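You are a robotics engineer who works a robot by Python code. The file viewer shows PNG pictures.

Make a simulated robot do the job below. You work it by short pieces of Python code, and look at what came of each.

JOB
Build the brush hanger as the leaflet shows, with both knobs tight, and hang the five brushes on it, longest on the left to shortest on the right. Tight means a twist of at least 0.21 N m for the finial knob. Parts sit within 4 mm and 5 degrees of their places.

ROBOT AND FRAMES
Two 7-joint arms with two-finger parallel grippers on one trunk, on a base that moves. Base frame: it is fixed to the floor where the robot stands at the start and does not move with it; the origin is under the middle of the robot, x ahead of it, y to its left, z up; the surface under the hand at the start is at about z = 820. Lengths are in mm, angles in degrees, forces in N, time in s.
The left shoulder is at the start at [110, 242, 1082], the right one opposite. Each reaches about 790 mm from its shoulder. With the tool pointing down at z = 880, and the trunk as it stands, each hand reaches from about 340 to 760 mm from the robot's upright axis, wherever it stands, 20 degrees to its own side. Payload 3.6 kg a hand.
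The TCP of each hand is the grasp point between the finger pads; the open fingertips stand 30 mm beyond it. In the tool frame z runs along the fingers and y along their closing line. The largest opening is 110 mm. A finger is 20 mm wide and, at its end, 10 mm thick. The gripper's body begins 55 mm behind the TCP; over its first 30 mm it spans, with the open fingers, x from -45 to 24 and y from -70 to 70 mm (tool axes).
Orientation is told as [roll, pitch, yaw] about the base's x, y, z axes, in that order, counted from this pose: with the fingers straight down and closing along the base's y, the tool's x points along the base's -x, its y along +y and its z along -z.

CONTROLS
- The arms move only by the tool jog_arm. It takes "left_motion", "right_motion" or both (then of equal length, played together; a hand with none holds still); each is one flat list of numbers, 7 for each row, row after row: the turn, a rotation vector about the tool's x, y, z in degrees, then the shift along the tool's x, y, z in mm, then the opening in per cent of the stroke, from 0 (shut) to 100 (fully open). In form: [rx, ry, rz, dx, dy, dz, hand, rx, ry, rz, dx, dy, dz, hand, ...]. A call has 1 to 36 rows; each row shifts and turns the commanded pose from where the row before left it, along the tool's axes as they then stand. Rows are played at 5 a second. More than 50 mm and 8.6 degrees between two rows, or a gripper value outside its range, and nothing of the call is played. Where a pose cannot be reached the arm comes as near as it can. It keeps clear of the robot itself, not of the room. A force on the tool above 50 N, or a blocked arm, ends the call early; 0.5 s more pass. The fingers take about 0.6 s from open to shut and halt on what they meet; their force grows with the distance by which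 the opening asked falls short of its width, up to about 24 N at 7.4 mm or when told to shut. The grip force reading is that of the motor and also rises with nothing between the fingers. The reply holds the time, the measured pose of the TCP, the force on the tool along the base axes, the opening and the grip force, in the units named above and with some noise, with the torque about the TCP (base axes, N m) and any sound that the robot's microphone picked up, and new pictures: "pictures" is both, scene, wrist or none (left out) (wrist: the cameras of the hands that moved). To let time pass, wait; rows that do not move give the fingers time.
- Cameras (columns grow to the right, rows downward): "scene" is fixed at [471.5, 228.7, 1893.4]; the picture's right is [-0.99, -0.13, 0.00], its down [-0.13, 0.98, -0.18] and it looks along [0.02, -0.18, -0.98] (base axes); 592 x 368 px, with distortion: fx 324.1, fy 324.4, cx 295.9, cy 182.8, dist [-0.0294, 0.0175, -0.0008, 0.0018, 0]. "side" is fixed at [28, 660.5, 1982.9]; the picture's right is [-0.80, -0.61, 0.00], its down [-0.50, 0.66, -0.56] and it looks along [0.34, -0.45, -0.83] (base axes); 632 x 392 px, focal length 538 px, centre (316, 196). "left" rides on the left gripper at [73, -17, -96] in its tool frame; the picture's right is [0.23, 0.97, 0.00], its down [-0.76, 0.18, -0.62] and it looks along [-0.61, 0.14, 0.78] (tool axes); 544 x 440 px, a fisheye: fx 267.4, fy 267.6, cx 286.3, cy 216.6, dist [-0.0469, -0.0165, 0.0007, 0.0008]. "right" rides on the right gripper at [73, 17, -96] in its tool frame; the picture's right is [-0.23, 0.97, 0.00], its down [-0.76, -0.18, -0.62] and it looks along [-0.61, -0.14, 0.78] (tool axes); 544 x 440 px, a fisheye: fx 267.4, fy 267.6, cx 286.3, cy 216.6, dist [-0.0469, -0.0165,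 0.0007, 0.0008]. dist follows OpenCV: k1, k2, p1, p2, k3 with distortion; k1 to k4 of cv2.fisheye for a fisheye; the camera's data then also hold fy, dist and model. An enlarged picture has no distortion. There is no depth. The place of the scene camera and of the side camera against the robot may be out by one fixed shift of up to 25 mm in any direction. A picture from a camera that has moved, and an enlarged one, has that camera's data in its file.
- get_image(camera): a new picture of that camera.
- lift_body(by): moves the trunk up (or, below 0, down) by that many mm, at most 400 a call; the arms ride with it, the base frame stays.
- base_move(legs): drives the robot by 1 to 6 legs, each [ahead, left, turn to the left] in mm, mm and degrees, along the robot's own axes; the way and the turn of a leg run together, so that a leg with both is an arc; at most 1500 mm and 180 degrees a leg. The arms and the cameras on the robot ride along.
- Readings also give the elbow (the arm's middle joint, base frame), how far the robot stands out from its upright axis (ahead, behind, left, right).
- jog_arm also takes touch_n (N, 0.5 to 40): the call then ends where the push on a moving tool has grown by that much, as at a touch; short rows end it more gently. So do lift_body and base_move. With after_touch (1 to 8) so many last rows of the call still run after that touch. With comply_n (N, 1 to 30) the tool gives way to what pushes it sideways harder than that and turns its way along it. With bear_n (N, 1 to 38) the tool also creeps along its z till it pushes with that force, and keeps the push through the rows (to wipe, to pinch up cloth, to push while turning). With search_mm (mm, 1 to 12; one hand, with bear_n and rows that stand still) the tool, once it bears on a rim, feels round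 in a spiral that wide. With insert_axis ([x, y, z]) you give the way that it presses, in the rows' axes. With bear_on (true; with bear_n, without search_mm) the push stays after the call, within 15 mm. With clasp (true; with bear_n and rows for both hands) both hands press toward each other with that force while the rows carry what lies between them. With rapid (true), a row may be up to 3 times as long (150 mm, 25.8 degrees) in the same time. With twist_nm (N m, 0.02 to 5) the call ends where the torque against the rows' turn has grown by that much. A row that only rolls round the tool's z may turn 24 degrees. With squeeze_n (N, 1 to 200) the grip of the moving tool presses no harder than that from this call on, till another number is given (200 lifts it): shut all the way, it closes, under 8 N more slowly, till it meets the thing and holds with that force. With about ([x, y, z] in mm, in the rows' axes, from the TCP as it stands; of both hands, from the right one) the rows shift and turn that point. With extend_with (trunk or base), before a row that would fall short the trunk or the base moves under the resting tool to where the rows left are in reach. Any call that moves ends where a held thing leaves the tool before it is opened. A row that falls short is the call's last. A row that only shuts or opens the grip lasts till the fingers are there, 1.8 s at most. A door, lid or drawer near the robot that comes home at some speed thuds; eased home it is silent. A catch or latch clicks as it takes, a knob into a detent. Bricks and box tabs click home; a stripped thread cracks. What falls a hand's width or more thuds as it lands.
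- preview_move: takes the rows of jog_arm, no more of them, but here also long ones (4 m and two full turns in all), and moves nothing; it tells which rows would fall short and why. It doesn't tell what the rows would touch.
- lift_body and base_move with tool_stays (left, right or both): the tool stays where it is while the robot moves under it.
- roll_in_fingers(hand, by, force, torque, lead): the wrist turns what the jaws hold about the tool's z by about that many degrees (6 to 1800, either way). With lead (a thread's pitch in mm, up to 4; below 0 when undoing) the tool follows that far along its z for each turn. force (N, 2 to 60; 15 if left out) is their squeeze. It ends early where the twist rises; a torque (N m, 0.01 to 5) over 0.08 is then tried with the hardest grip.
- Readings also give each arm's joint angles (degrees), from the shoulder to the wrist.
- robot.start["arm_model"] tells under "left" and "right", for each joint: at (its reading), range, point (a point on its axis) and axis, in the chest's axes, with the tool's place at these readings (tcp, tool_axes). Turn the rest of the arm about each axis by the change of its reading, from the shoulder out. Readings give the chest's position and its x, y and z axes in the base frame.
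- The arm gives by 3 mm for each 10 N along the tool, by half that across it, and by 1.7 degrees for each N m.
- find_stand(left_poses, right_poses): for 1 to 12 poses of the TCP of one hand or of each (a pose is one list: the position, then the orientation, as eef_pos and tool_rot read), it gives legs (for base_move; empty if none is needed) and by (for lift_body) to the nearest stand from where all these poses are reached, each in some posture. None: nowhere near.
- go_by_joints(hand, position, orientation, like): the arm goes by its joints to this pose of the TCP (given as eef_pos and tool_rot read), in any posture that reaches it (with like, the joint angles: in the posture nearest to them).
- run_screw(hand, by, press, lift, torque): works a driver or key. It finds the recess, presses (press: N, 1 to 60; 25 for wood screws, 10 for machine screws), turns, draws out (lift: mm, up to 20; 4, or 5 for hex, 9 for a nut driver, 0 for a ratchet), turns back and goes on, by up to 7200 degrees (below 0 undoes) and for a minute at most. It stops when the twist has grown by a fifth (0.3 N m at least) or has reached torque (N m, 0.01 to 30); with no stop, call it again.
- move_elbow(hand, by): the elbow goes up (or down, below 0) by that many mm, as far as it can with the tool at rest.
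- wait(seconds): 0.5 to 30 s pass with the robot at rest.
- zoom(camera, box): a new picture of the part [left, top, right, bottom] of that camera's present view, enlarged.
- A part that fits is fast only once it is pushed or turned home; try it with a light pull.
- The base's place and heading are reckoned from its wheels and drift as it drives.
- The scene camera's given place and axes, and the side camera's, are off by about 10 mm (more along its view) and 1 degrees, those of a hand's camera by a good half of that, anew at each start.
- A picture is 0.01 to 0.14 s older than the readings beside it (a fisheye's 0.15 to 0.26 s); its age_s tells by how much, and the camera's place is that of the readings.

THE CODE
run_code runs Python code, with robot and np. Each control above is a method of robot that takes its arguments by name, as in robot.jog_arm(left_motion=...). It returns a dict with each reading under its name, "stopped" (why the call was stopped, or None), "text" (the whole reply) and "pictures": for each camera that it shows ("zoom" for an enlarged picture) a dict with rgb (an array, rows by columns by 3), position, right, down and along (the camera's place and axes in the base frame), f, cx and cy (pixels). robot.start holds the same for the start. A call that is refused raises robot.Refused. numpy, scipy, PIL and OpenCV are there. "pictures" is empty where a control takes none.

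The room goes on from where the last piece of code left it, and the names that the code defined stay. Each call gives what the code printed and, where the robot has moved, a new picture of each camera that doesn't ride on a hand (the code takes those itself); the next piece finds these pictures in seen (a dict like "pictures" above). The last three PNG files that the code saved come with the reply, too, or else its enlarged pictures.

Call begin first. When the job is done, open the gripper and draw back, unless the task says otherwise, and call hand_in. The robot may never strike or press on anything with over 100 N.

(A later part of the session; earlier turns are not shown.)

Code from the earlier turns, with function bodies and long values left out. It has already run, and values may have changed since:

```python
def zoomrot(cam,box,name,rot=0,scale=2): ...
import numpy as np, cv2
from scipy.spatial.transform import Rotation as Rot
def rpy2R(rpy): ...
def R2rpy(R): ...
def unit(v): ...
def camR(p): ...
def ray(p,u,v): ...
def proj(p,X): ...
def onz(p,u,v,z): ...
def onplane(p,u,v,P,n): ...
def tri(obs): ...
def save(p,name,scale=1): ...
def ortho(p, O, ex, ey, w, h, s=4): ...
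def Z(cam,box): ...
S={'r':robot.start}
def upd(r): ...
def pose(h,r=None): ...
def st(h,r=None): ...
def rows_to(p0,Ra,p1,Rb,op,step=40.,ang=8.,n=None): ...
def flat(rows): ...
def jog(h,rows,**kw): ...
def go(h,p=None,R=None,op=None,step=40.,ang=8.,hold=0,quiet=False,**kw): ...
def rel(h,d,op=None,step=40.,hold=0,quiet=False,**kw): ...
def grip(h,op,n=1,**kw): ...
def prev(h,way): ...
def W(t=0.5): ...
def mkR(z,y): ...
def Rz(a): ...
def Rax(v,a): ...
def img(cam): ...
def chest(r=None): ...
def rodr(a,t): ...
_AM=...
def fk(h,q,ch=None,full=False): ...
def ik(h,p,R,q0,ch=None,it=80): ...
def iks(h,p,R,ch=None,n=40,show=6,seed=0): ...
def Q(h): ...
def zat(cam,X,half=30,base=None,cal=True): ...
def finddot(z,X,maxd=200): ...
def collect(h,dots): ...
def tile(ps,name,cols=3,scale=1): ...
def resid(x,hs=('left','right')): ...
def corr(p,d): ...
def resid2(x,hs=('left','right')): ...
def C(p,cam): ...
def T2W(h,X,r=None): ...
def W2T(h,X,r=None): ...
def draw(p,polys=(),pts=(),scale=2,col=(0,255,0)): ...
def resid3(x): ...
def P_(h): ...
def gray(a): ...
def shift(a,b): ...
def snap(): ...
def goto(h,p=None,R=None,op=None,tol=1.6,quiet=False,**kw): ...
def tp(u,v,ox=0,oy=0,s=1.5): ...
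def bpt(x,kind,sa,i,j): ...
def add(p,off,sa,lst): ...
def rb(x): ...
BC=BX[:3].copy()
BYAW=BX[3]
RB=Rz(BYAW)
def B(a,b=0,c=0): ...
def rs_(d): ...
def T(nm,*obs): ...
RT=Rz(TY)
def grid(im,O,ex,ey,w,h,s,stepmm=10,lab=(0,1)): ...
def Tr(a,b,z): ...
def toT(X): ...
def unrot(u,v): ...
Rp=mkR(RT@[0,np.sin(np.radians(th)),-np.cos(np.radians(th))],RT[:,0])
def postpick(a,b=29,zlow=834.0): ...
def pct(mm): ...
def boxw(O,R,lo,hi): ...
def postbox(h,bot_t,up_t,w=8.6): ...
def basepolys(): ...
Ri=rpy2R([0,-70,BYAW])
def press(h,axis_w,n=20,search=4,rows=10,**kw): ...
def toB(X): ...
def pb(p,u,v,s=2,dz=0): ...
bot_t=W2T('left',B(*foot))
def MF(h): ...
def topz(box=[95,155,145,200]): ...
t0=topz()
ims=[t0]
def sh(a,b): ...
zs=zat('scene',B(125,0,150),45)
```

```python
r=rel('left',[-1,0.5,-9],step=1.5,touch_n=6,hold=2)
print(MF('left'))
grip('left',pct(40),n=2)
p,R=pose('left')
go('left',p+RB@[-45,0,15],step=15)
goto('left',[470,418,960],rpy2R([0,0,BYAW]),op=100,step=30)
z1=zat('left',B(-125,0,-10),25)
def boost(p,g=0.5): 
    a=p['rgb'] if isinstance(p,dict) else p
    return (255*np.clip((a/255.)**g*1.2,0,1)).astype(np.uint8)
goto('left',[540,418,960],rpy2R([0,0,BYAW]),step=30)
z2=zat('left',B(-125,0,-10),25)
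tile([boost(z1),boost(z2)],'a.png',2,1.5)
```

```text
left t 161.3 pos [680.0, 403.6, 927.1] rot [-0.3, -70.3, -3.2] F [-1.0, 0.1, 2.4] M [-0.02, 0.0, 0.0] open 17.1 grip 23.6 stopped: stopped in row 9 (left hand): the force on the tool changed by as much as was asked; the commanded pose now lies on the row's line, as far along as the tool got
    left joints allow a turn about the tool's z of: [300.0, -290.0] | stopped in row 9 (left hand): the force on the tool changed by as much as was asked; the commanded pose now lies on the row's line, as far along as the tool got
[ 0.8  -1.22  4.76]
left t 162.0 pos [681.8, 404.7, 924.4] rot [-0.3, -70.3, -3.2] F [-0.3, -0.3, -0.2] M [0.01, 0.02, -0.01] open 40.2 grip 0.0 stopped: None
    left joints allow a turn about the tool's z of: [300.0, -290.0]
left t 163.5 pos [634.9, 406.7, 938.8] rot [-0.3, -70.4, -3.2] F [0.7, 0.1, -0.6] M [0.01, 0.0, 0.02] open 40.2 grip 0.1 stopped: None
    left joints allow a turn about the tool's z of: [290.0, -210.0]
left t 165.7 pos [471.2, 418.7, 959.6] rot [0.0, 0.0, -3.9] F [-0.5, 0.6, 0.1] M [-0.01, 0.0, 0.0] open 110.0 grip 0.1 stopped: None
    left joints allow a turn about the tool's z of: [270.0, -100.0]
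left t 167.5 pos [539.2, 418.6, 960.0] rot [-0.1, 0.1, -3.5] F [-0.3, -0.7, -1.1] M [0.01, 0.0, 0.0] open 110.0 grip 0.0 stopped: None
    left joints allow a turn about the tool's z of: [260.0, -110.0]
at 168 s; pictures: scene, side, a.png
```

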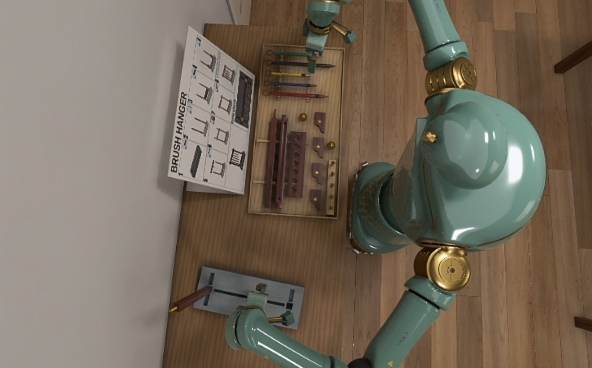

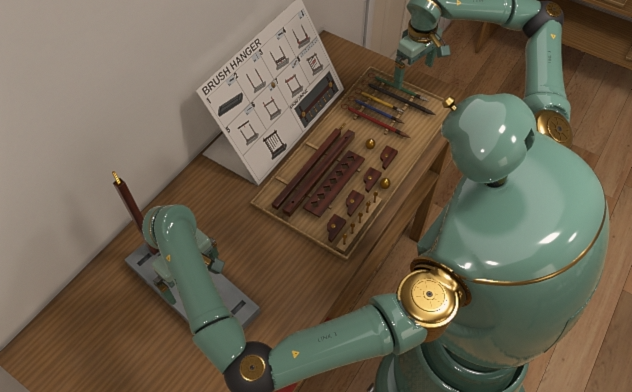

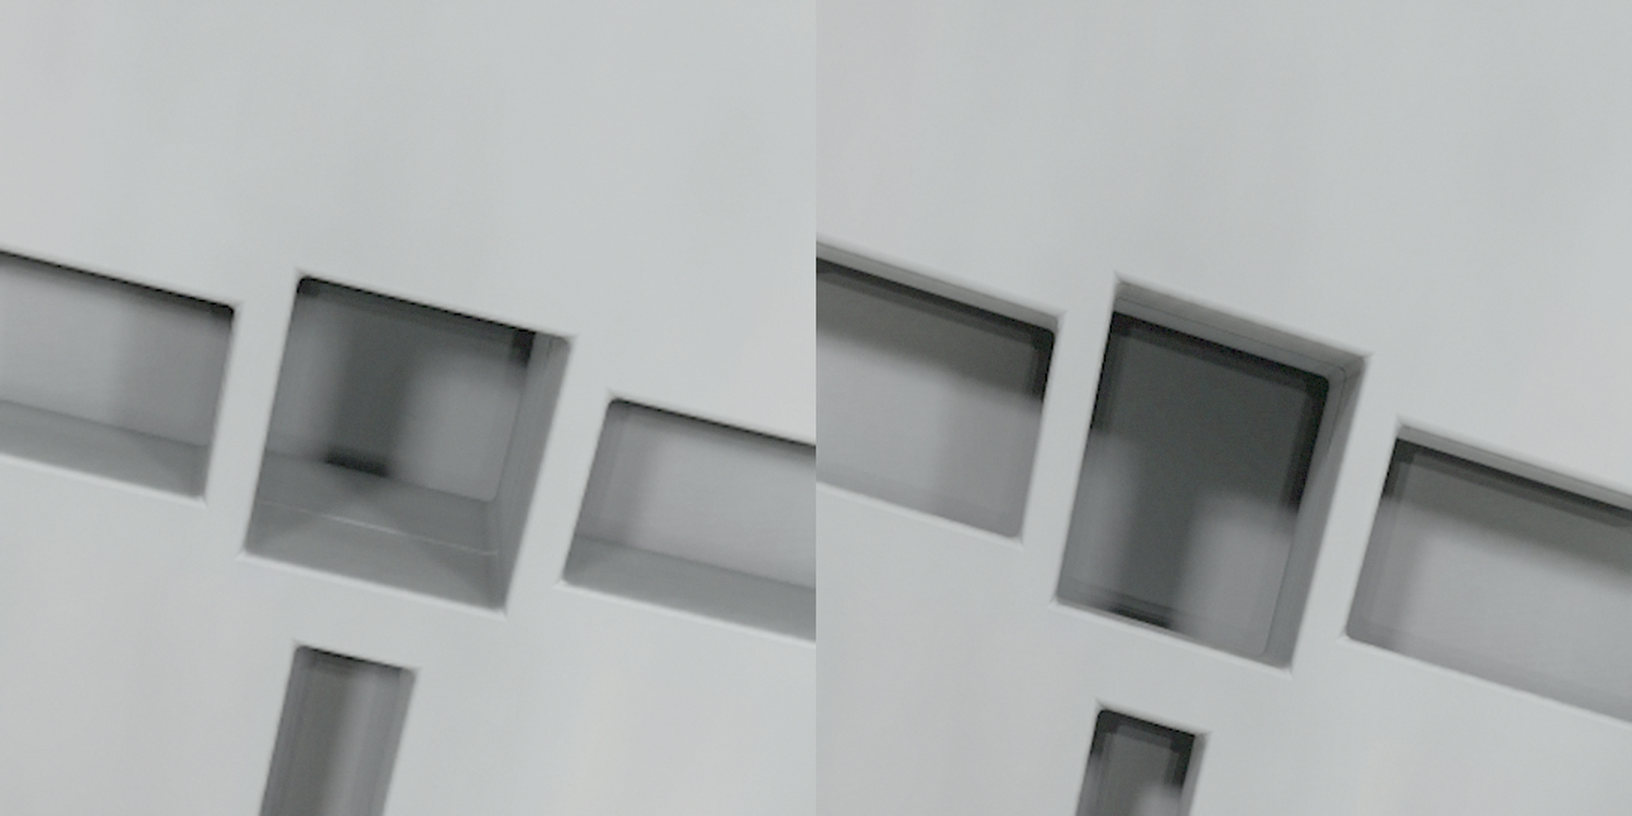

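```python
m=onz(z1,*tp(503,606),BC[2]); 
print('step',onplane(z1,*tp(498,553),m,RB[:,0])-m,'floor',onplane(z1,*tp(494,502),m,RB[:,0])-m)
m=onz(z1,*tp(565,580),BC[2]); print('brace slot floor',onplane(z1,*tp(578,536),m,RB[:,0])-m)
goto('left',[560,480,1080],rpy2R([0,-50,BYAW-20]),step=30)
z3=zat('left',B(125,0,285),35)
zs=zat('scene',B(125,0,285),25); zd=zat('side',B(125,0,285),25)
tile([z3,zs,zd],'a.png',2,1.3)
```

```text
step [ -0.    -0.05 -10.92] floor [ -0.    -0.04 -22.35]
brace slot floor [  0.09   1.4  -10.12]
left t 170.9 pos [560.9, 479.3, 1081.1] rot [0.3, -49.8, -23.9] F [0.3, -0.1, 0.2] M [0.01, -0.01, -0.04] open 110.0 grip 0.0 stopped: None
    left joints allow a turn about the tool's z of: [180.0, -160.0]
at 171 s; pictures: scene, side, a.png
```

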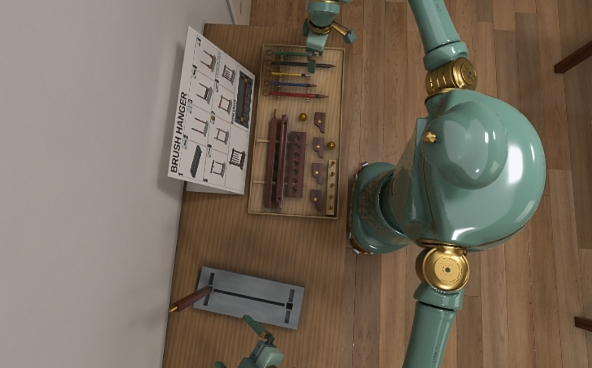

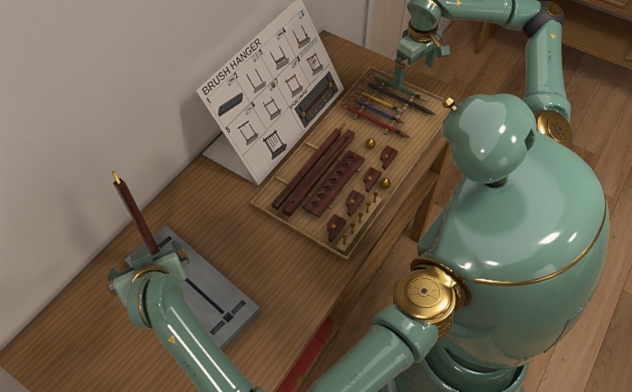

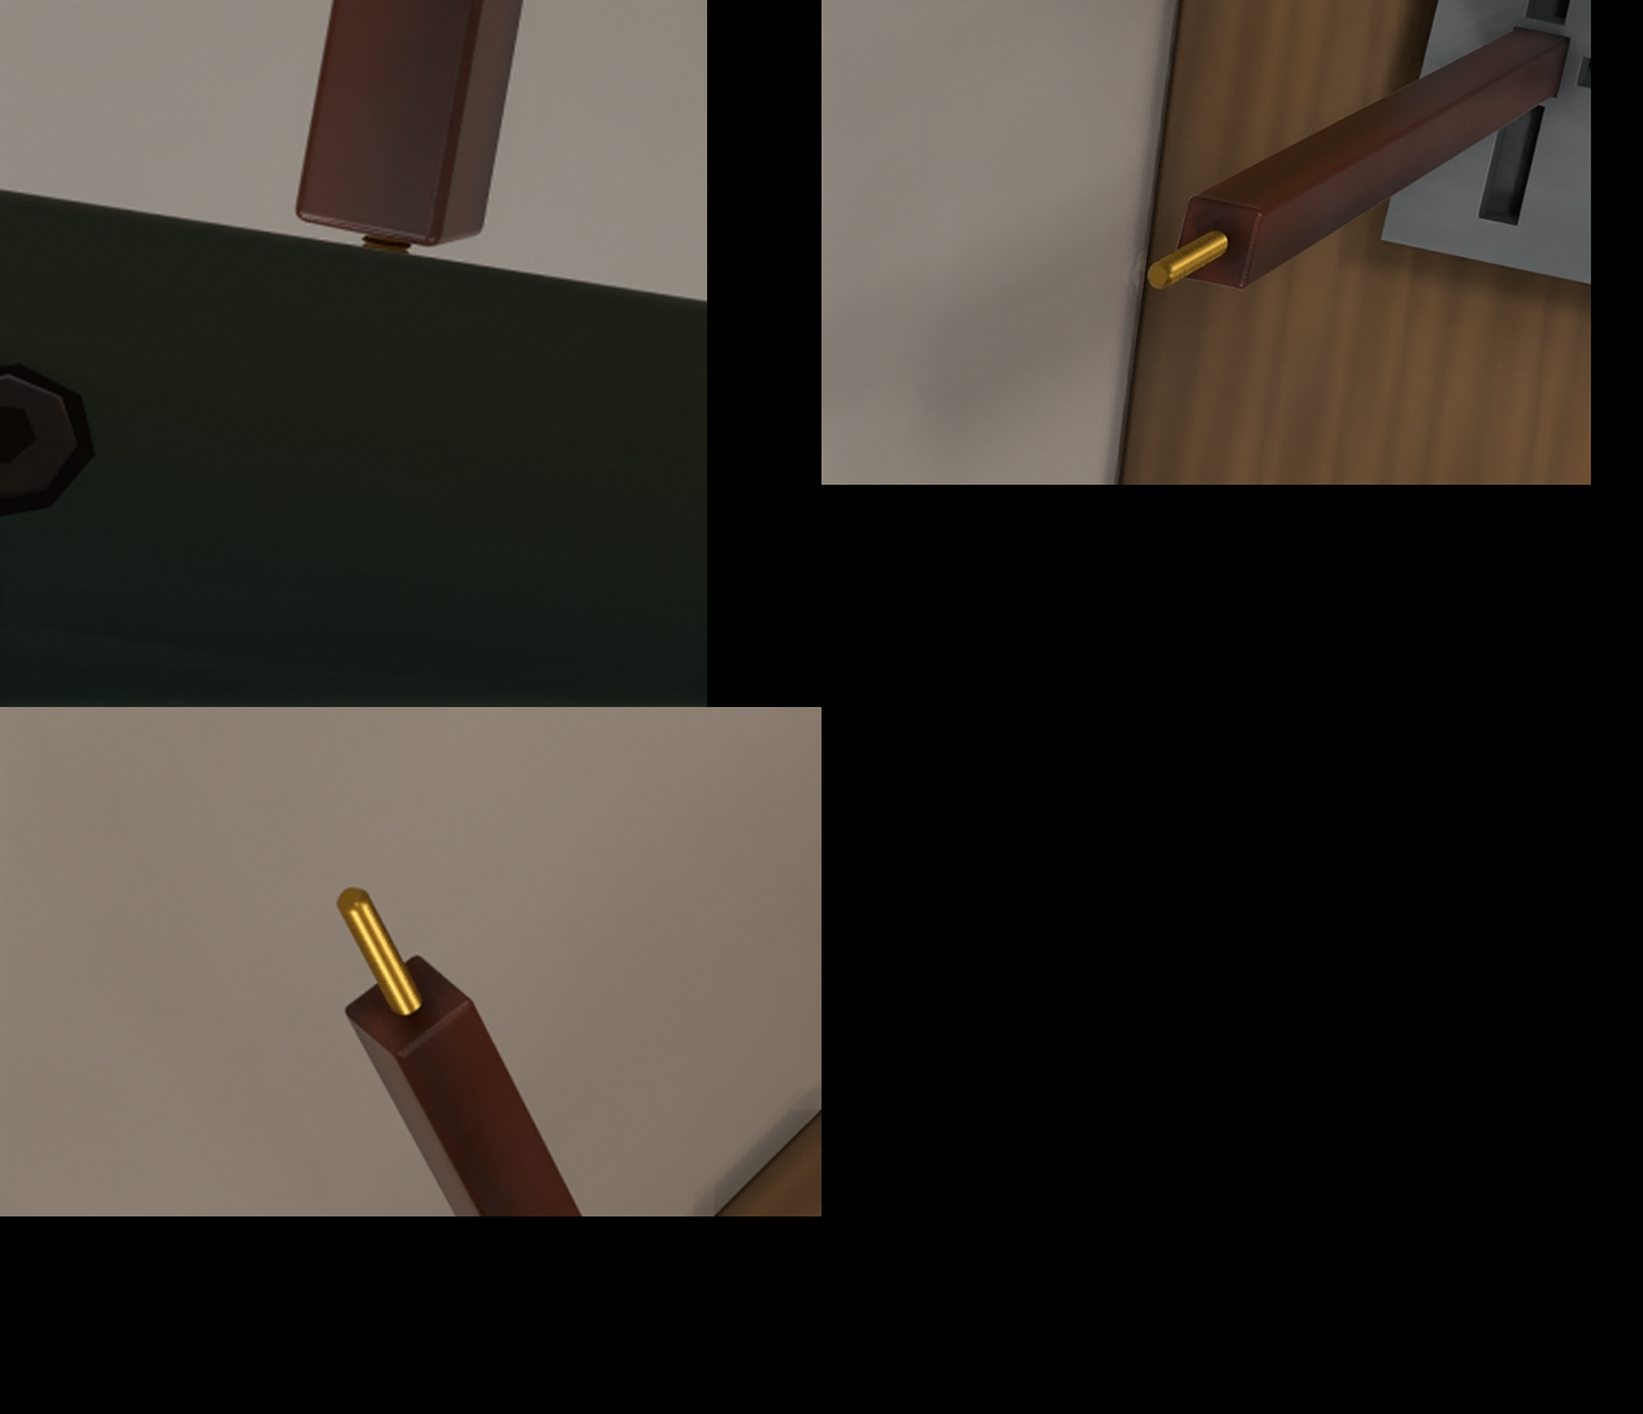

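```python
ox=632*1.3
for a,b in(((437,246),(1246,289)),((296,217),(1264,210)),((484,229),(1176,277))):
    X,e=tri([(z3,*tp(*a,0,0,1.3)),(zs,*tp(*b,ox,0,1.3))]); print(toB(X),e)
pp=postpick(74.4,b=26,zlow=830)
bot_t=Rp.T@(Tr(74.4,127.2,841.5)-pp); print(bot_t)
goto('left',[480,300,1030],rpy2R([0,0,-30]),quiet=True)
for yaw in (0,-90,90):
    Ri2=Rz(yaw)@Ri; pi2=B(-125,0,5)-Ri2@bot_t; print(yaw,pi2); iks('left',pi2,Ri2,show=4)
    way=[(pp+[0,0,50],Rp),(pp,Rp),(pp+[0,0,50],Rp),([520,150,1000],Rp),(pi2+[20,-80,60],Ri2),(pi2+[0,0,20],Ri2),(pi2-[0,0,33],Ri2)]
    prev('left',way)
```

```text
[116.93   9.94 272.78] [1.2941686288087604, 1.2941686288089098]
[117.29  -7.4  272.8 ] [1.2380862782267004, 1.2380862782267172]
[133.33  10.29 272.16] [1.677973602356449, 1.6779736023564924]
[97.86 -0.   57.02]
0 [435.55 419.74 969.41]
  none
left hand would fall short: row 13, 14, 15, 16 (row 13: joint 4 at its end (1 is at the shoulder); short by 20.0 mm and 11.0 degrees; another posture of the arm reaches the last pose; with extend_with the robot looks for a place from which the rows are in reach)
-90 [456.91 438.52 969.41]
  margin 41 [ 95.  80. -88.  71. -64. 123.  36.] elbow [ 190.  544. 1070.]
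  margin 38 [ 73.  79. -60.  71. -71. 126.  39.] elbow [ 189.  543. 1050.]
  margin 36 [ 62.  77. -45.  72. -75. 128.  40.] elbow [ 189.  542. 1037.]
  margin 33 [-30. 114.  10.  72. -35. 118.  18.] elbow [ 221.  525. 1154.]
left hand would fall short: row 12, 13, 14, 15 (row 12: joint 5 at its end (1 is at the shoulder); short by 3.0 mm and 2.0 degrees; another posture of the arm reaches the last pose; with extend_with the robot looks for a place from which the rows are in reach)
90 [454.33 398.38 969.41]
  margin 14 [  39.    5.   -7.  123.  -13. -150.   98.] elbow [265. 265. 811.]
  margin 12 [  38.  -11.    3.  123.  -44. -118.   73.] elbow [260. 181. 814.]
  margin 6 [  39.  -17.    7.  123.  -52. -110.   68.] elbow [259. 153. 821.]
  margin 6 [ 38.  -4.  -2. 123.  52. 131. 166.] elbow [262. 219. 809.]
left hand would fall short: row 16, 17, 18, 19 (row 16: joint 3, 7 at its end (1 is at the shoulder); short by 9.0 mm and 9.0 degrees; another posture of the arm reaches the last pose; with extend_with the robot looks for a place from which the rows are in reach)
at 175 s; pictures: scene, side
```

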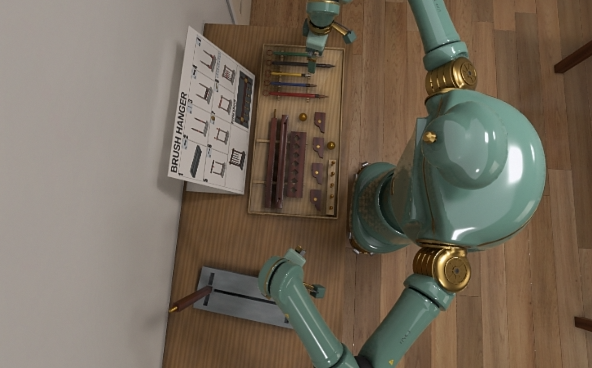

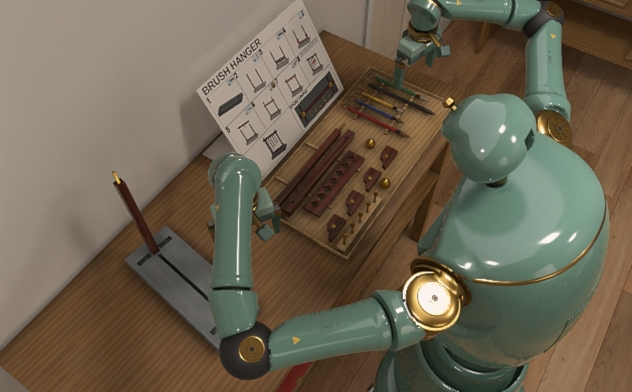

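```python
o=iks('left',pp,Rp,n=80,show=0)
for m,q,el in o[::3]: print(round(m),np.round(q),np.round(el))
def trace(h,q,way,ch=None,p0=None,R0_=None,verbose=True):
    rg=_AM[h][5]; pa,Ra=fk(h,q,ch); worst=999; ok=True
    for p,R in way:
        rv=Rot.from_matrix(Ra.T@R).as_rotvec(); n=int(max(2,np.linalg.norm(np.array(p)-pa)/40,np.linalg.norm(rv)/0.14))
        for k in range(1,n+1):
            q,e=ik(h,pa+(np.array(p)-pa)*k/n,Ra@Rot.from_rotvec(rv*k/n).as_matrix(),q,ch,30)
            if e>1: ok=False
            worst=min(worst,(q-rg[:,0]).min(),(rg[:,1]-q).min())
        if verbose: print('   ',np.round(p),np.round(q),round(e,1),'elbow',np.round(fk(h,q,ch,True)[2][3]))
        pa,Ra=np.array(p,float),R
    return ok,worst,q
Ri2=Rz(-90)@Ri; pi2=B(-125,0,5)-Ri2@bot_t
print(trace('left',np.array([95,80,-88,71,-64,123,36.]),[(pi2,Ri2),(pi2+[20,-80,60],Ri2),([520,150,1000],Rp),(pp,Rp)]))
```

```text
20 [  98.   -3.  -87.   59.  126. -138.   27.] [ 417.  197. 1046.]
18 [ 110.   -5. -109.   59.  135. -116.   14.] [ 418.  189. 1101.]
6 [  89.   -5.  -71.   59.  125. -158.   39.] [ 410.  189. 1009.]
2 [  88.   -5.  -69.   59.  126. -162.   42.] [ 408.  187. 1003.]
2 [  88.   -5.  -69.   59.  126. -162.   42.] [ 408.  187. 1003.]
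2 [ 88.  -5. -69.  59. 162. 161.  78.] [ 408.  188. 1004.]
1 [ 88.  -5. -69.  59. 163. 161.  78.] [ 408.  188. 1004.]
1 [ 88.  -5. -69.  59. 163. 161.  78.] [ 408.  188. 1004.]
1 [ 88.  -5. -69.  59. 163. 161.  78.] [ 408.  188. 1004.]
1 [ 88.  -5. -69.  59. 163. 161.  78.] [ 408.  188. 1004.]
1 [ 88.  -5. -69.  59. 163. 161.  78.] [ 408.  188. 1004.]
1 [  88.   -5.  -68.   59.  126. -163.   43.] [ 407.  187. 1002.]
    [457. 439. 969.] [ 95.  80. -88.  71. -64. 123.  36.] 0.0 elbow [ 190.  544. 1070.]
    [ 477.  359. 1029.] [100.  79. -83.  86. -55. 107.  60.] 0.0 elbow [ 199.  542. 1079.]
    [ 520  150 1000] [ 131.   23. -107.   93. -118.  126.  115.] 0.0 elbow [ 382.  336. 1205.]
    [573.  21. 862.] [ 110.   -5. -109.   59. -122.  116.  117.] 0.1 elbow [ 418.  190. 1101.]
(True, np.float64(18.476978383144566), array([ 109.88,   -4.52, -108.81,   59.48, -122.37,  116.1 ,  117.1 ]))
at 175 s; pictures: none, as the robot has not moved
```

```python
def gbj(h,p,R,like=None):
    kw={} if like is None else {'like':[float(x) for x in like]}
    r=upd(robot.go_by_joints(hand=h,position=[float(x) for x in p],orientation=[float(x) for x in R2rpy(R)],**kw)); st(h,r); print(Q(h)); return r
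goto('left',[450,220,1060],rpy2R([0,0,-60]),op=pct(23),quiet=True)
q,e=ik('left',[470,200,1060],Rp,[131,23,-107,93,-118,126,115]); print(q,e,Q('left'))
gbj('left',[470,200,1060],Rp,q)
prev('left',[(pp+[0,0,50],Rp),(pp,Rp),(pp+[0,0,50],Rp),([520,150,1000],Rp),(pi2+[20,-80,60],Ri2),(pi2+[0,0,20],Ri2),(pi2-[0,0,33],Ri2)]);
```

```text
[ 140.19   32.99 -107.82  105.28 -115.57  131.91  111.3 ] 0.17422499627008667 [ 121.5   49.9  -80.3  113.3  160.3 -135.1   57.7]
left t 183.1 pos [469.8, 200.9, 1059.8] rot [-0.2, 20.1, -86.0] F [0.0, -0.2, -0.4] M [-0.03, -0.01, -0.02] open 22.8 grip 0.0 stopped: None
[ 141.5   33.1 -108.3  105.4 -114.9  132.3  110.9]
every row is in reach
at 183 s; pictures: scene, side
```

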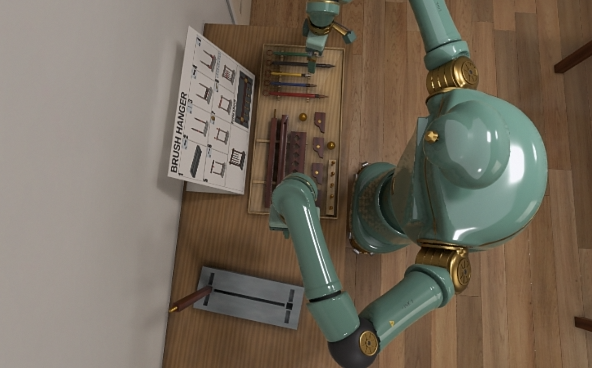

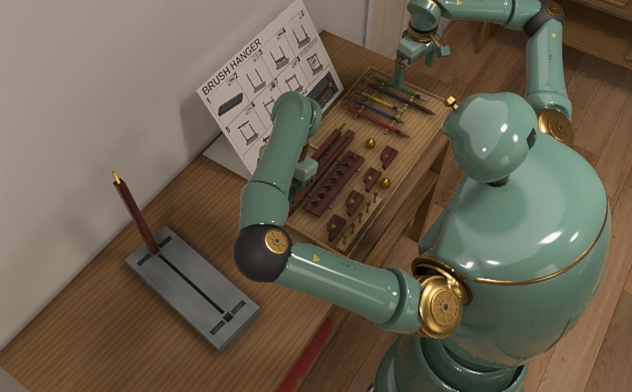

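```python
pp=postpick(74.6,b=26,zlow=833)
goto('left',pp+[0,0,90],Rp,quiet=True)
goto('left',pp+[0,0,27],Rp,tol=1.0,step=20)
def look(h,O,ex,ey,w,hh,s=8,half=60,step=5):
    z=zat(h,O,half); return grid(ortho(z,O,ex,ey,w,hh,s),O,ex,ey,w,hh,s,step),z
im,z=look('left',Tr(74.6,75,850),RT[:,0],-RT[:,1],80,80,10)
save(im,'a.png'); print(toT(T2W('left',[0,0,30])))
```

```text
left t 189.3 pos [574.8, 19.8, 891.6] rot [-0.4, 20.1, -86.6] F [0.4, 0.8, -0.6] M [-0.02, -0.01, 0.04] open 22.8 grip 0.1 stopped: None
    left joints allow a turn about the tool's z of: [290.0, -60.0]
[ 75.81  25.11 863.43]
at 189 s; pictures: scene, side, a.png
```

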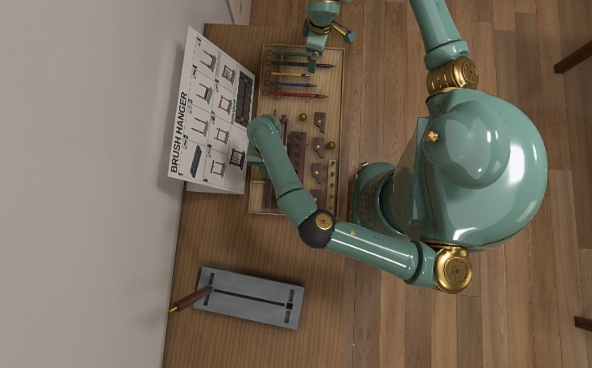

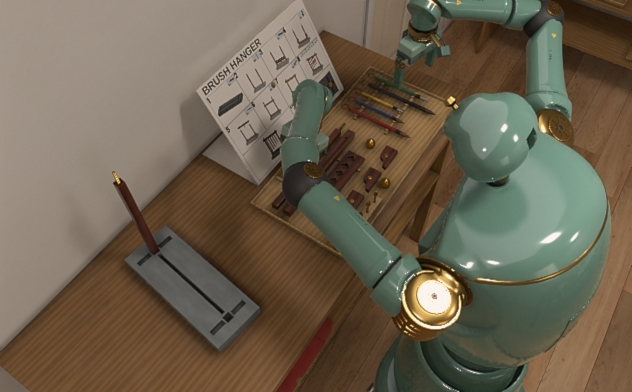

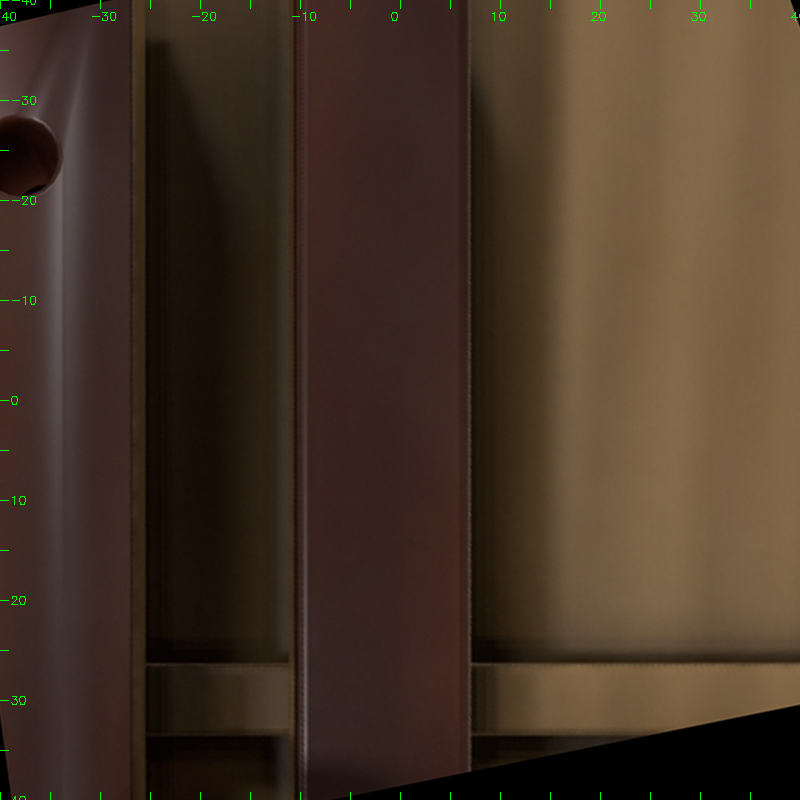

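```python
pp=postpick(72.6,b=26,zlow=833)
goto('left',pp+[0,0,25],Rp,tol=0.8,quiet=True)
r=go('left',pp,Rp,step=6,hold=1,touch_n=4)
if not r['stopped']:
    zpre=zat('left',Tr(73,127,850),25)
    grip('left',0,n=2); W(0.5); st('left')
    pg,Rg=pose('left')
    bot_t=Rg.T@(Tr(73,127.2,841.5)-pg); up_t=Rg.T@(-RT[:,1]); bot_t[1]=0.7; print(bot_t,up_t)
    rel('left',[0,0,30],step=10,hold=2)
    z=zat('left',T2W('left',bot_t),25)
    tile([draw(zpre,boxw(Tr(73,0,841.5),RT,[-8.75,-170,-8.75],[8.75,127.2,8.75]),scale=1.5),draw(z,postbox('left',bot_t,up_t,8.75),scale=1.5)],'a.png',2)
```

```text
left t 192.0 pos [569.6, 18.9, 882.0] rot [0.1, 19.7, -86.4] F [-1.2, -0.6, -0.1] M [-0.02, 0.02, -0.01] open 22.8 grip 0.0 stopped: stopped in row 4 (left hand): the force on the tool changed by as much as was asked; the commanded pose now lies on the row's line, as far along as the tool got
    left joints allow a turn about the tool's z of: [290.0, -60.0] | stopped in row 4 (left hand): the force on the tool changed by as much as was asked; the commanded pose now lies on the row's line, as far along as the tool got
at 192 s; pictures: scene, side
```

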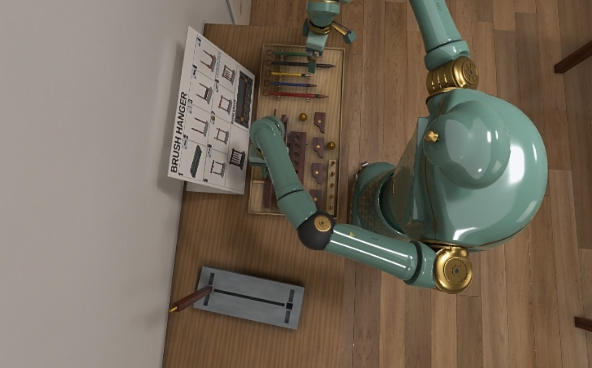

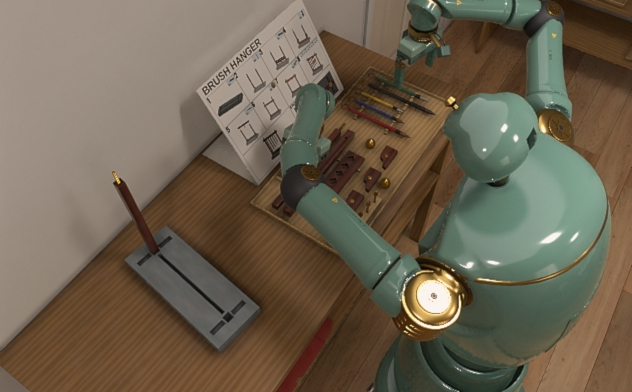

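```python
print(pp, toT(T2W('left',[0,0,30])))
im,z=look('left',Tr(74.6,45,850),RT[:,0],-RT[:,1],80,80,10)
save(im,'a.png')
```

```text
[571.4   20.52 864.61] [ 70.79  24.36 853.76]
at 192 s; pictures: a.png
```

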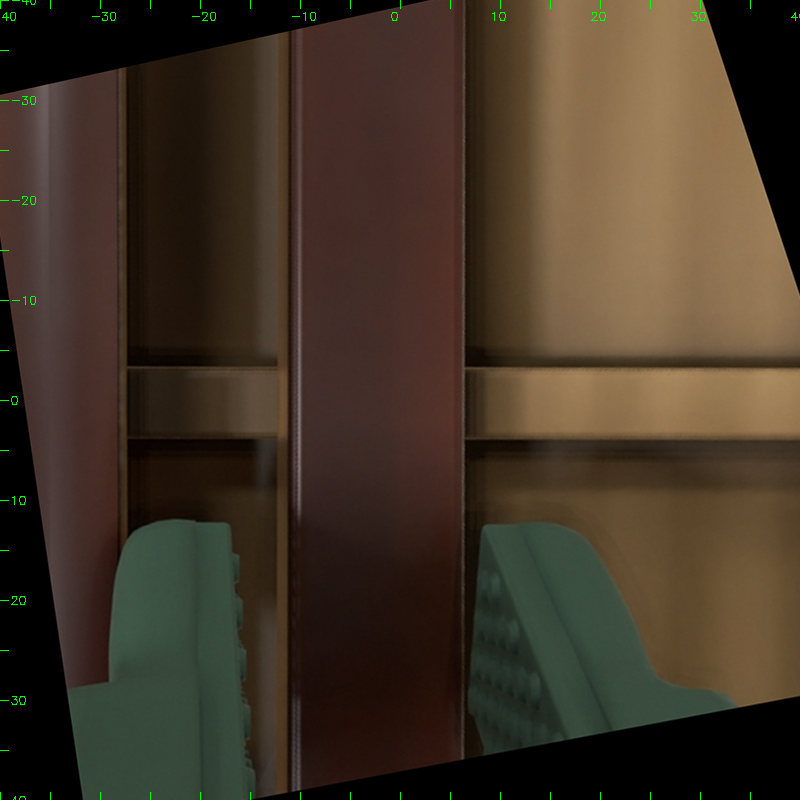

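```python
go('left',[pp[0]+0.2,pp[1],883.5],Rp,hold=1)
r=go('left',pp,Rp,step=5,hold=1,touch_n=5)
if pose('left')[0][2]<pp[2]+3:
    zpre=zat('left',Tr(73,127,850),25)
    grip('left',0,n=2); W(0.5); st('left')
    pg,Rg=pose('left')
    bot_t=Rg.T@(Tr(73,127.2,841.5)-pg); up_t=Rg.T@(-RT[:,1]); bot_t[1]=0.7; print(bot_t,up_t)
    rel('left',[0,0,30],step=10,hold=2)
    z=zat('left',T2W('left',bot_t),25)
    tile([draw(zpre,boxw(Tr(73,0,841.5),RT,[-8.75,-170,-8.75],[8.75,127.2,8.75]),scale=1.5),draw(z,postbox('left',bot_t,up_t,8.75),scale=1.5)],'a.png',2)
```

```text
left t 192.4 pos [571.8, 19.4, 883.2] rot [-0.1, 20.2, -86.0] F [-0.2, -0.7, -0.9] M [0.0, 0.02, 0.03] open 22.8 grip 0.0 stopped: None
    left joints allow a turn about the tool's z of: [290.0, -60.0]
left t 193.7 pos [571.7, 21.7, 865.3] rot [0.5, 20.2, -86.3] F [-0.5, -0.2, -0.7] M [-0.01, -0.02, 0.01] open 22.8 grip 0.1 stopped: None
    left joints allow a turn about the tool's z of: [290.0, -60.0]
left t 194.6 pos [571.5, 22.3, 864.8] rot [0.5, 20.0, -86.3] F [-0.5, -0.1, -0.3] M [-0.02, 0.01, 0.0] open 17.0 grip 23.7 stopped: None
    left joints allow a turn about the tool's z of: [290.0, -60.0]
left t 195.1 pos [571.5, 22.2, 864.8] rot [0.5, 20.0, -86.3] F [0.2, 0.1, -0.7] M [0.04, 0.03, 0.03] open 17.0 grip 23.9 stopped: None
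[95.2   0.7  59.44] [-0.94  0.   -0.34]
left t 196.2 pos [571.5, 22.1, 894.1] rot [0.5, 20.0, -86.3] F [-0.9, 0.1, -0.4] M [0.06, 0.01, 0.02] open 17.0 grip 24.0 stopped: None
    left joints allow a turn about the tool's z of: [290.0, -60.0]
at 196 s; pictures: scene, side, a.png
```

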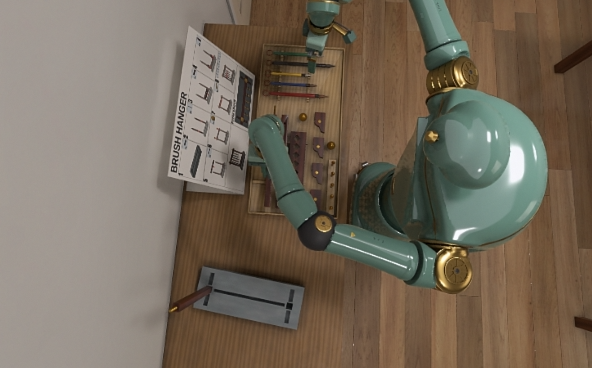

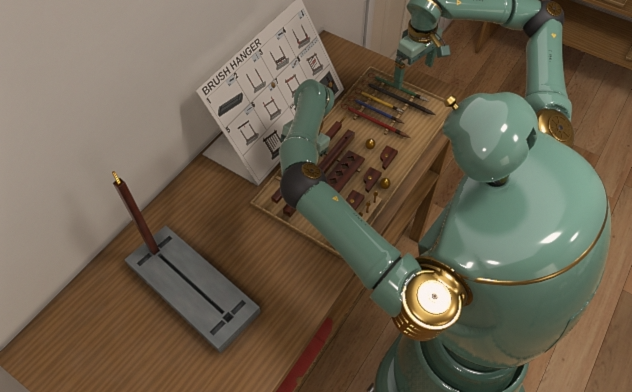

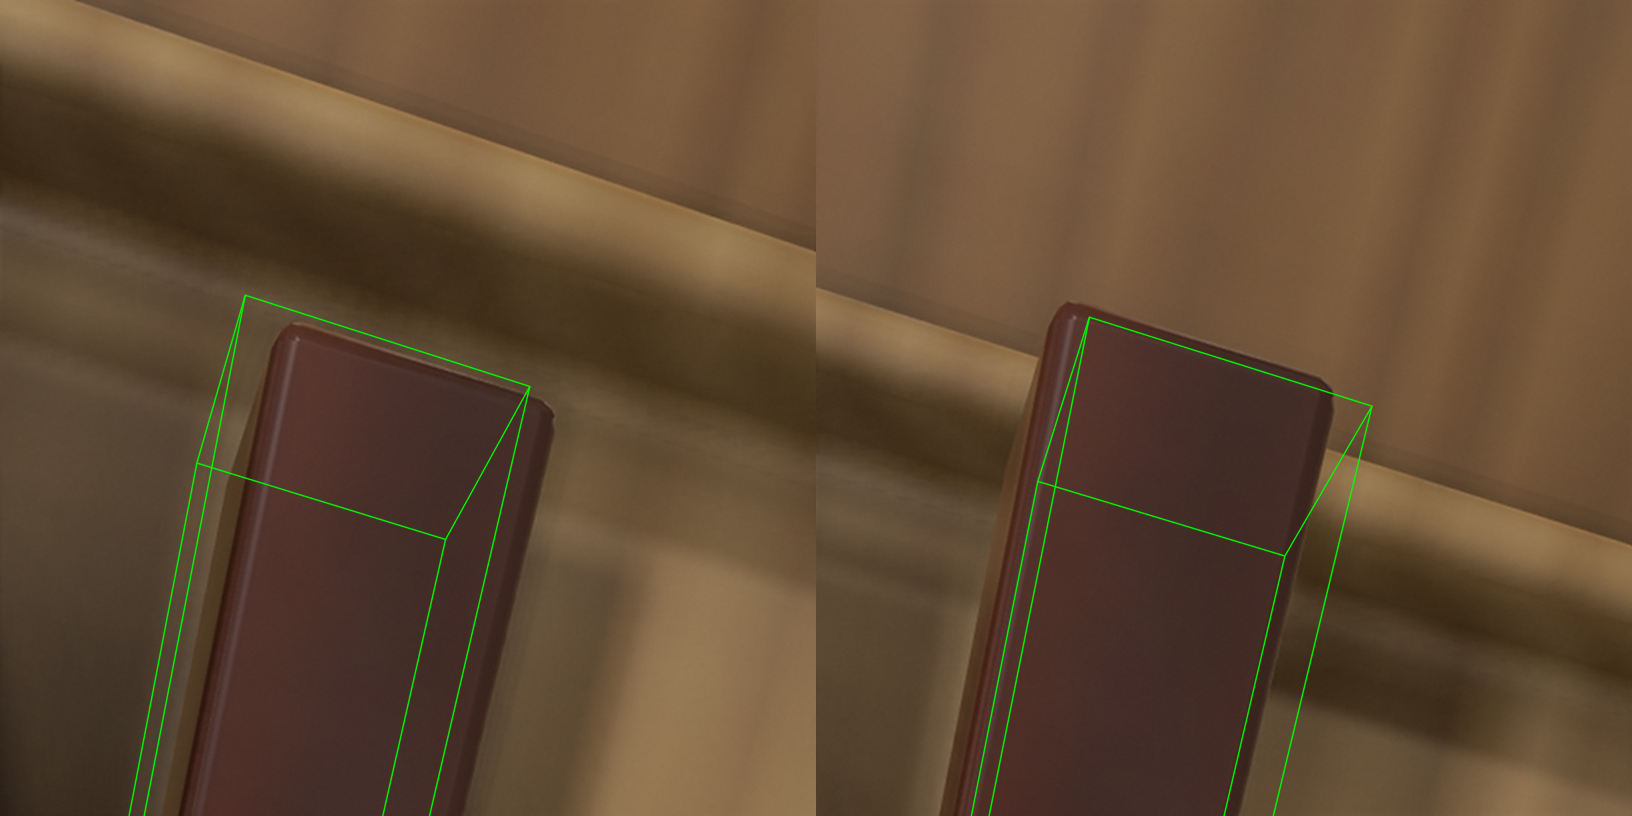

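```python
bot_t=bot_t+np.array([0,-2,0])+1.6*np.cross(np.array([0,1.,0]),up_t)*(-1 if np.cross(np.array([0,1.,0]),up_t)[2]>0 else 1)
print(bot_t)
go('left',[560,40,950],Rp,step=20,quiet=True)
go('left',[520,150,1000],Rp,step=30,quiet=True)
pi2=B(-124.5,0,6)-Ri2@bot_t
go('left',pi2+[20,-80,60],Ri2,step=30,ang=6,quiet=True)
go('left',pi2+[0,0,20],Ri2,step=25,quiet=True)
goto('left',pi2,Ri2,step=10,tol=1)
print(toB(T2W('left',bot_t)))
z=zat('left',B(-124,6,3),25)
save(draw(z,postbox('left',bot_t,up_t,8.75)[:1]+basepolys()[:1]),'a.png')
zs=zat('scene',B(-125,0,150),35); save(draw(zs,postbox('left',bot_t,up_t)+basepolys()[:1]),'b.png')
```

```text
[95.74 -1.3  57.94]
left t 206.4 pos [458.5, 440.7, 968.5] rot [0.8, -69.7, -94.1] F [-0.5, 0.0, -1.2] M [0.02, 0.0, -0.02] open 17.0 grip 24.0 stopped: None
    left joints allow a turn about the tool's z of: [210.0, -140.0]
[-124.2     1.26    5.65]
at 206 s; pictures: scene, side, a.png, b.png
```

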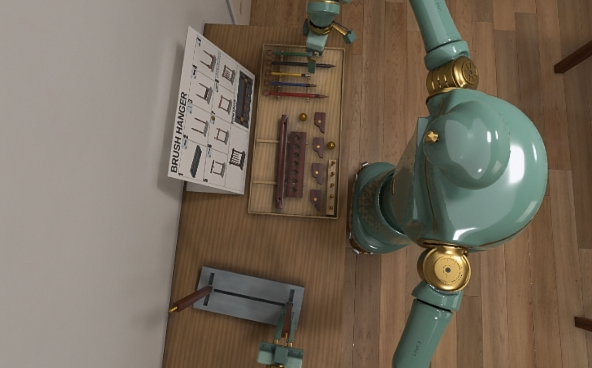

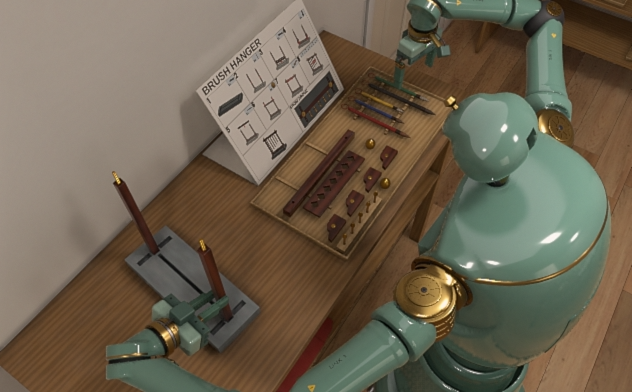

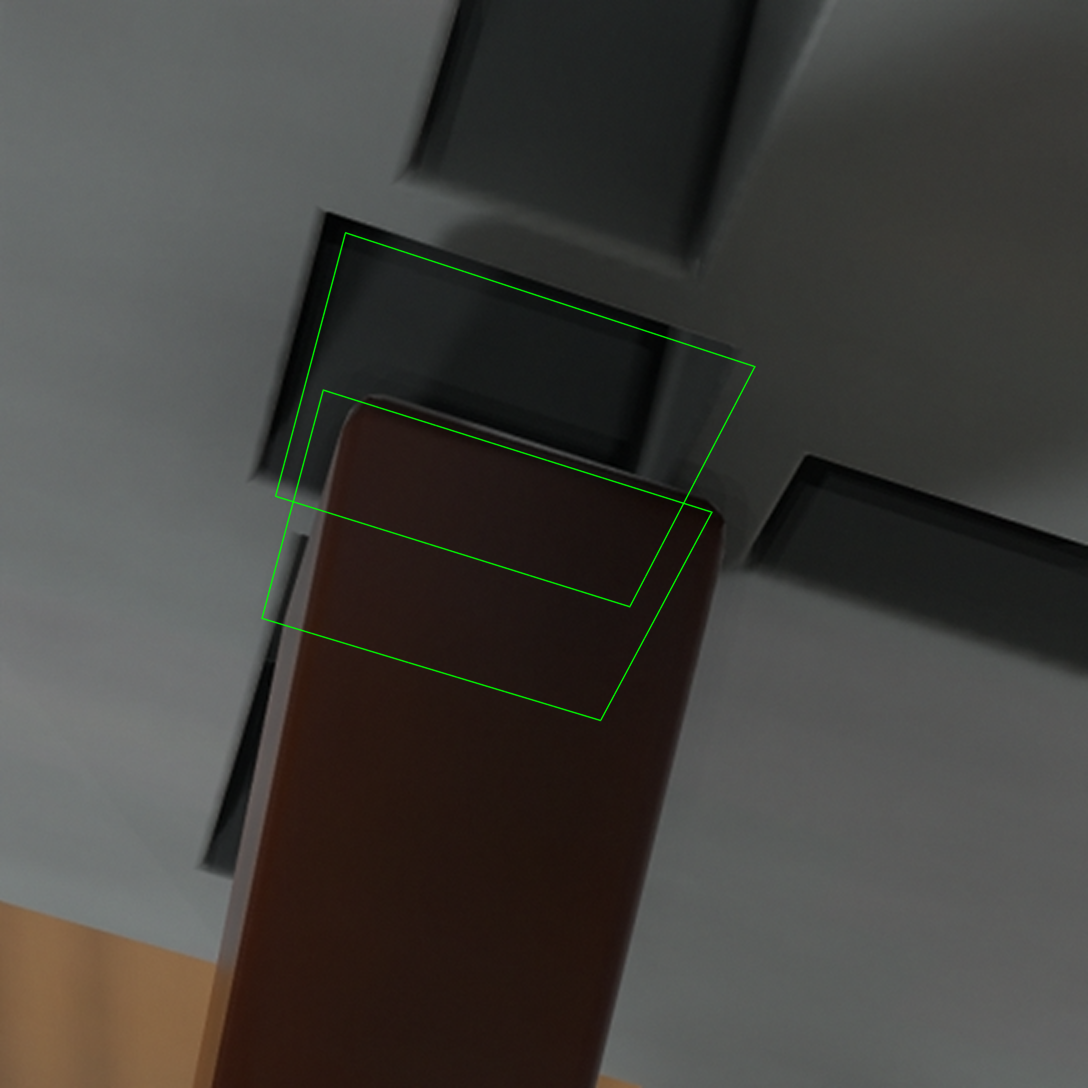

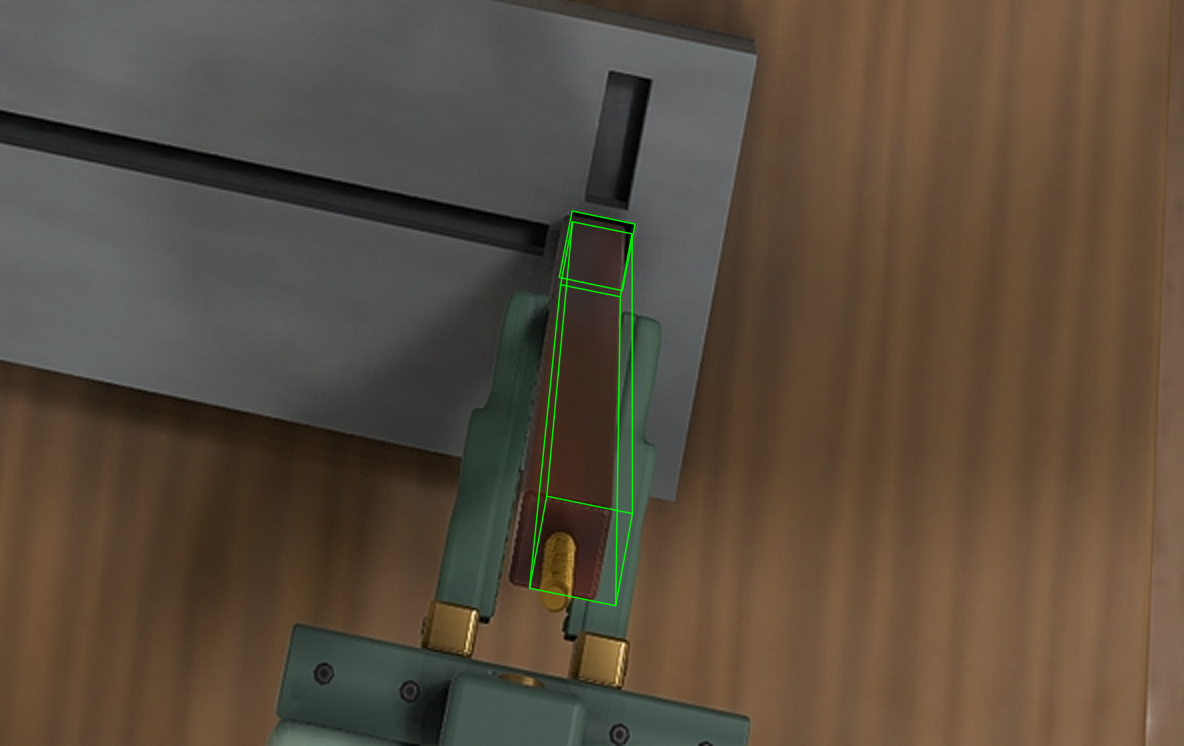

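```python
p,R=pose('left')
goto('left',p+RB@[-1.9,-0.6,-2],R,tol=0.8)
r=rel('left',[0,0,-12],step=1,touch_n=2.5)
print(toB(T2W('left',bot_t)))
z=zat('left',B(-124,6,0),22); save(z,'a.png',1.6)
```

```text
left t 208.4 pos [456.2, 438.5, 965.1] rot [0.8, -69.7, -94.1] F [-0.2, -0.8, -0.1] M [0.04, 0.03, 0.01] open 17.0 grip 23.8 stopped: None
    left joints allow a turn about the tool's z of: [210.0, -140.0]
left t 210.0 pos [456.4, 441.2, 962.5] rot [0.7, -69.7, -94.0] F [0.1, -0.1, -1.1] M [0.04, 0.02, 0.0] open 17.0 grip 24.6 stopped: stopped in row 6 (left hand): the force on the tool changed by as much as was asked; the commanded pose now lies on the row's line, as far along as the tool got
    left joints allow a turn about the tool's z of: [210.0, -140.0] | stopped in row 6 (left hand): the force on the tool changed by as much as was asked; the commanded pose now lies on the row's line, as far along as the tool got
[-126.39    1.62   -0.35]
at 210 s; pictures: scene, side, a.png
```

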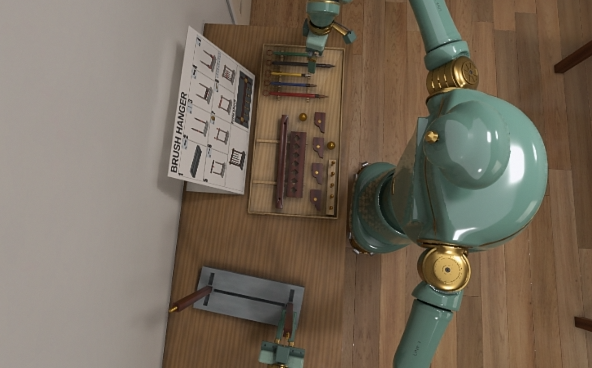

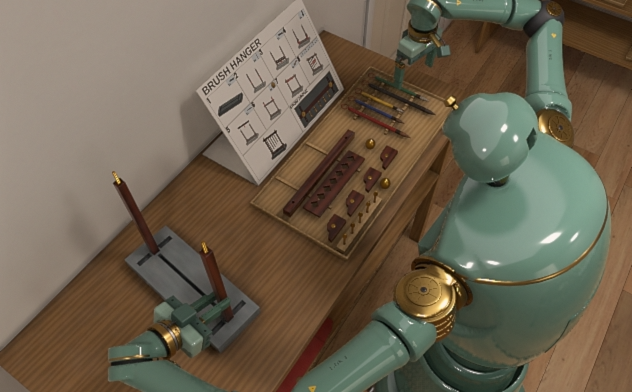

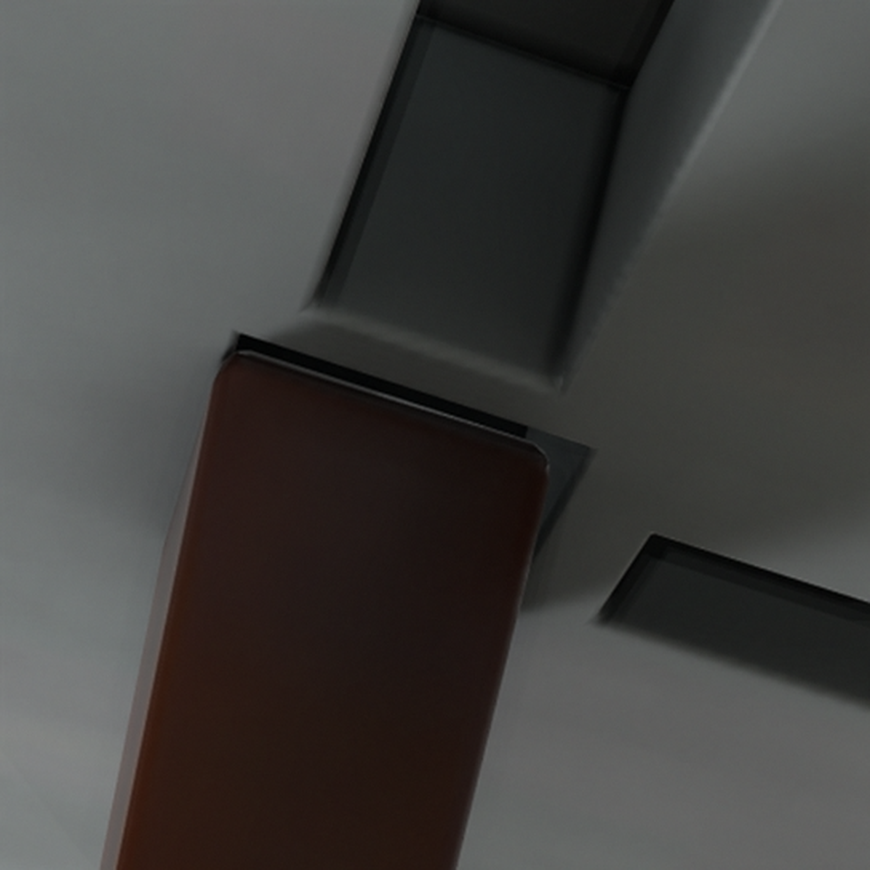

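```python
p,R=pose('left')
rows=rows_to(p,R,p+RB@[1.1,0.2,0],R,0,n=1)+rows_to(p,R,p+[0,0,-8],R,0,n=8)
r=jog('left',rows,touch_n=3); st('left')
print(toB(T2W('left',bot_t)))
z=zat('left',B(-124,6,0),22); save(z,'a.png',1.6)
```

```text
left t 211.7 pos [456.7, 441.2, 962.0] rot [0.8, -69.7, -94.1] F [0.4, 0.8, -0.6] M [0.01, 0.0, 0.0] open 17.0 grip 23.9 stopped: stopped in row 6 (left hand): the force on the tool changed by as much as was asked; the commanded pose now lies on the row's line, as far along as the tool got
    left joints allow a turn about the tool's z of: [210.0, -140.0] | stopped in row 6 (left hand): the force on the tool changed by as much as was asked; the commanded pose now lies on the row's line, as far along as the tool got
[-126.03    1.64   -0.85]
at 212 s; pictures: scene, side, a.png
```

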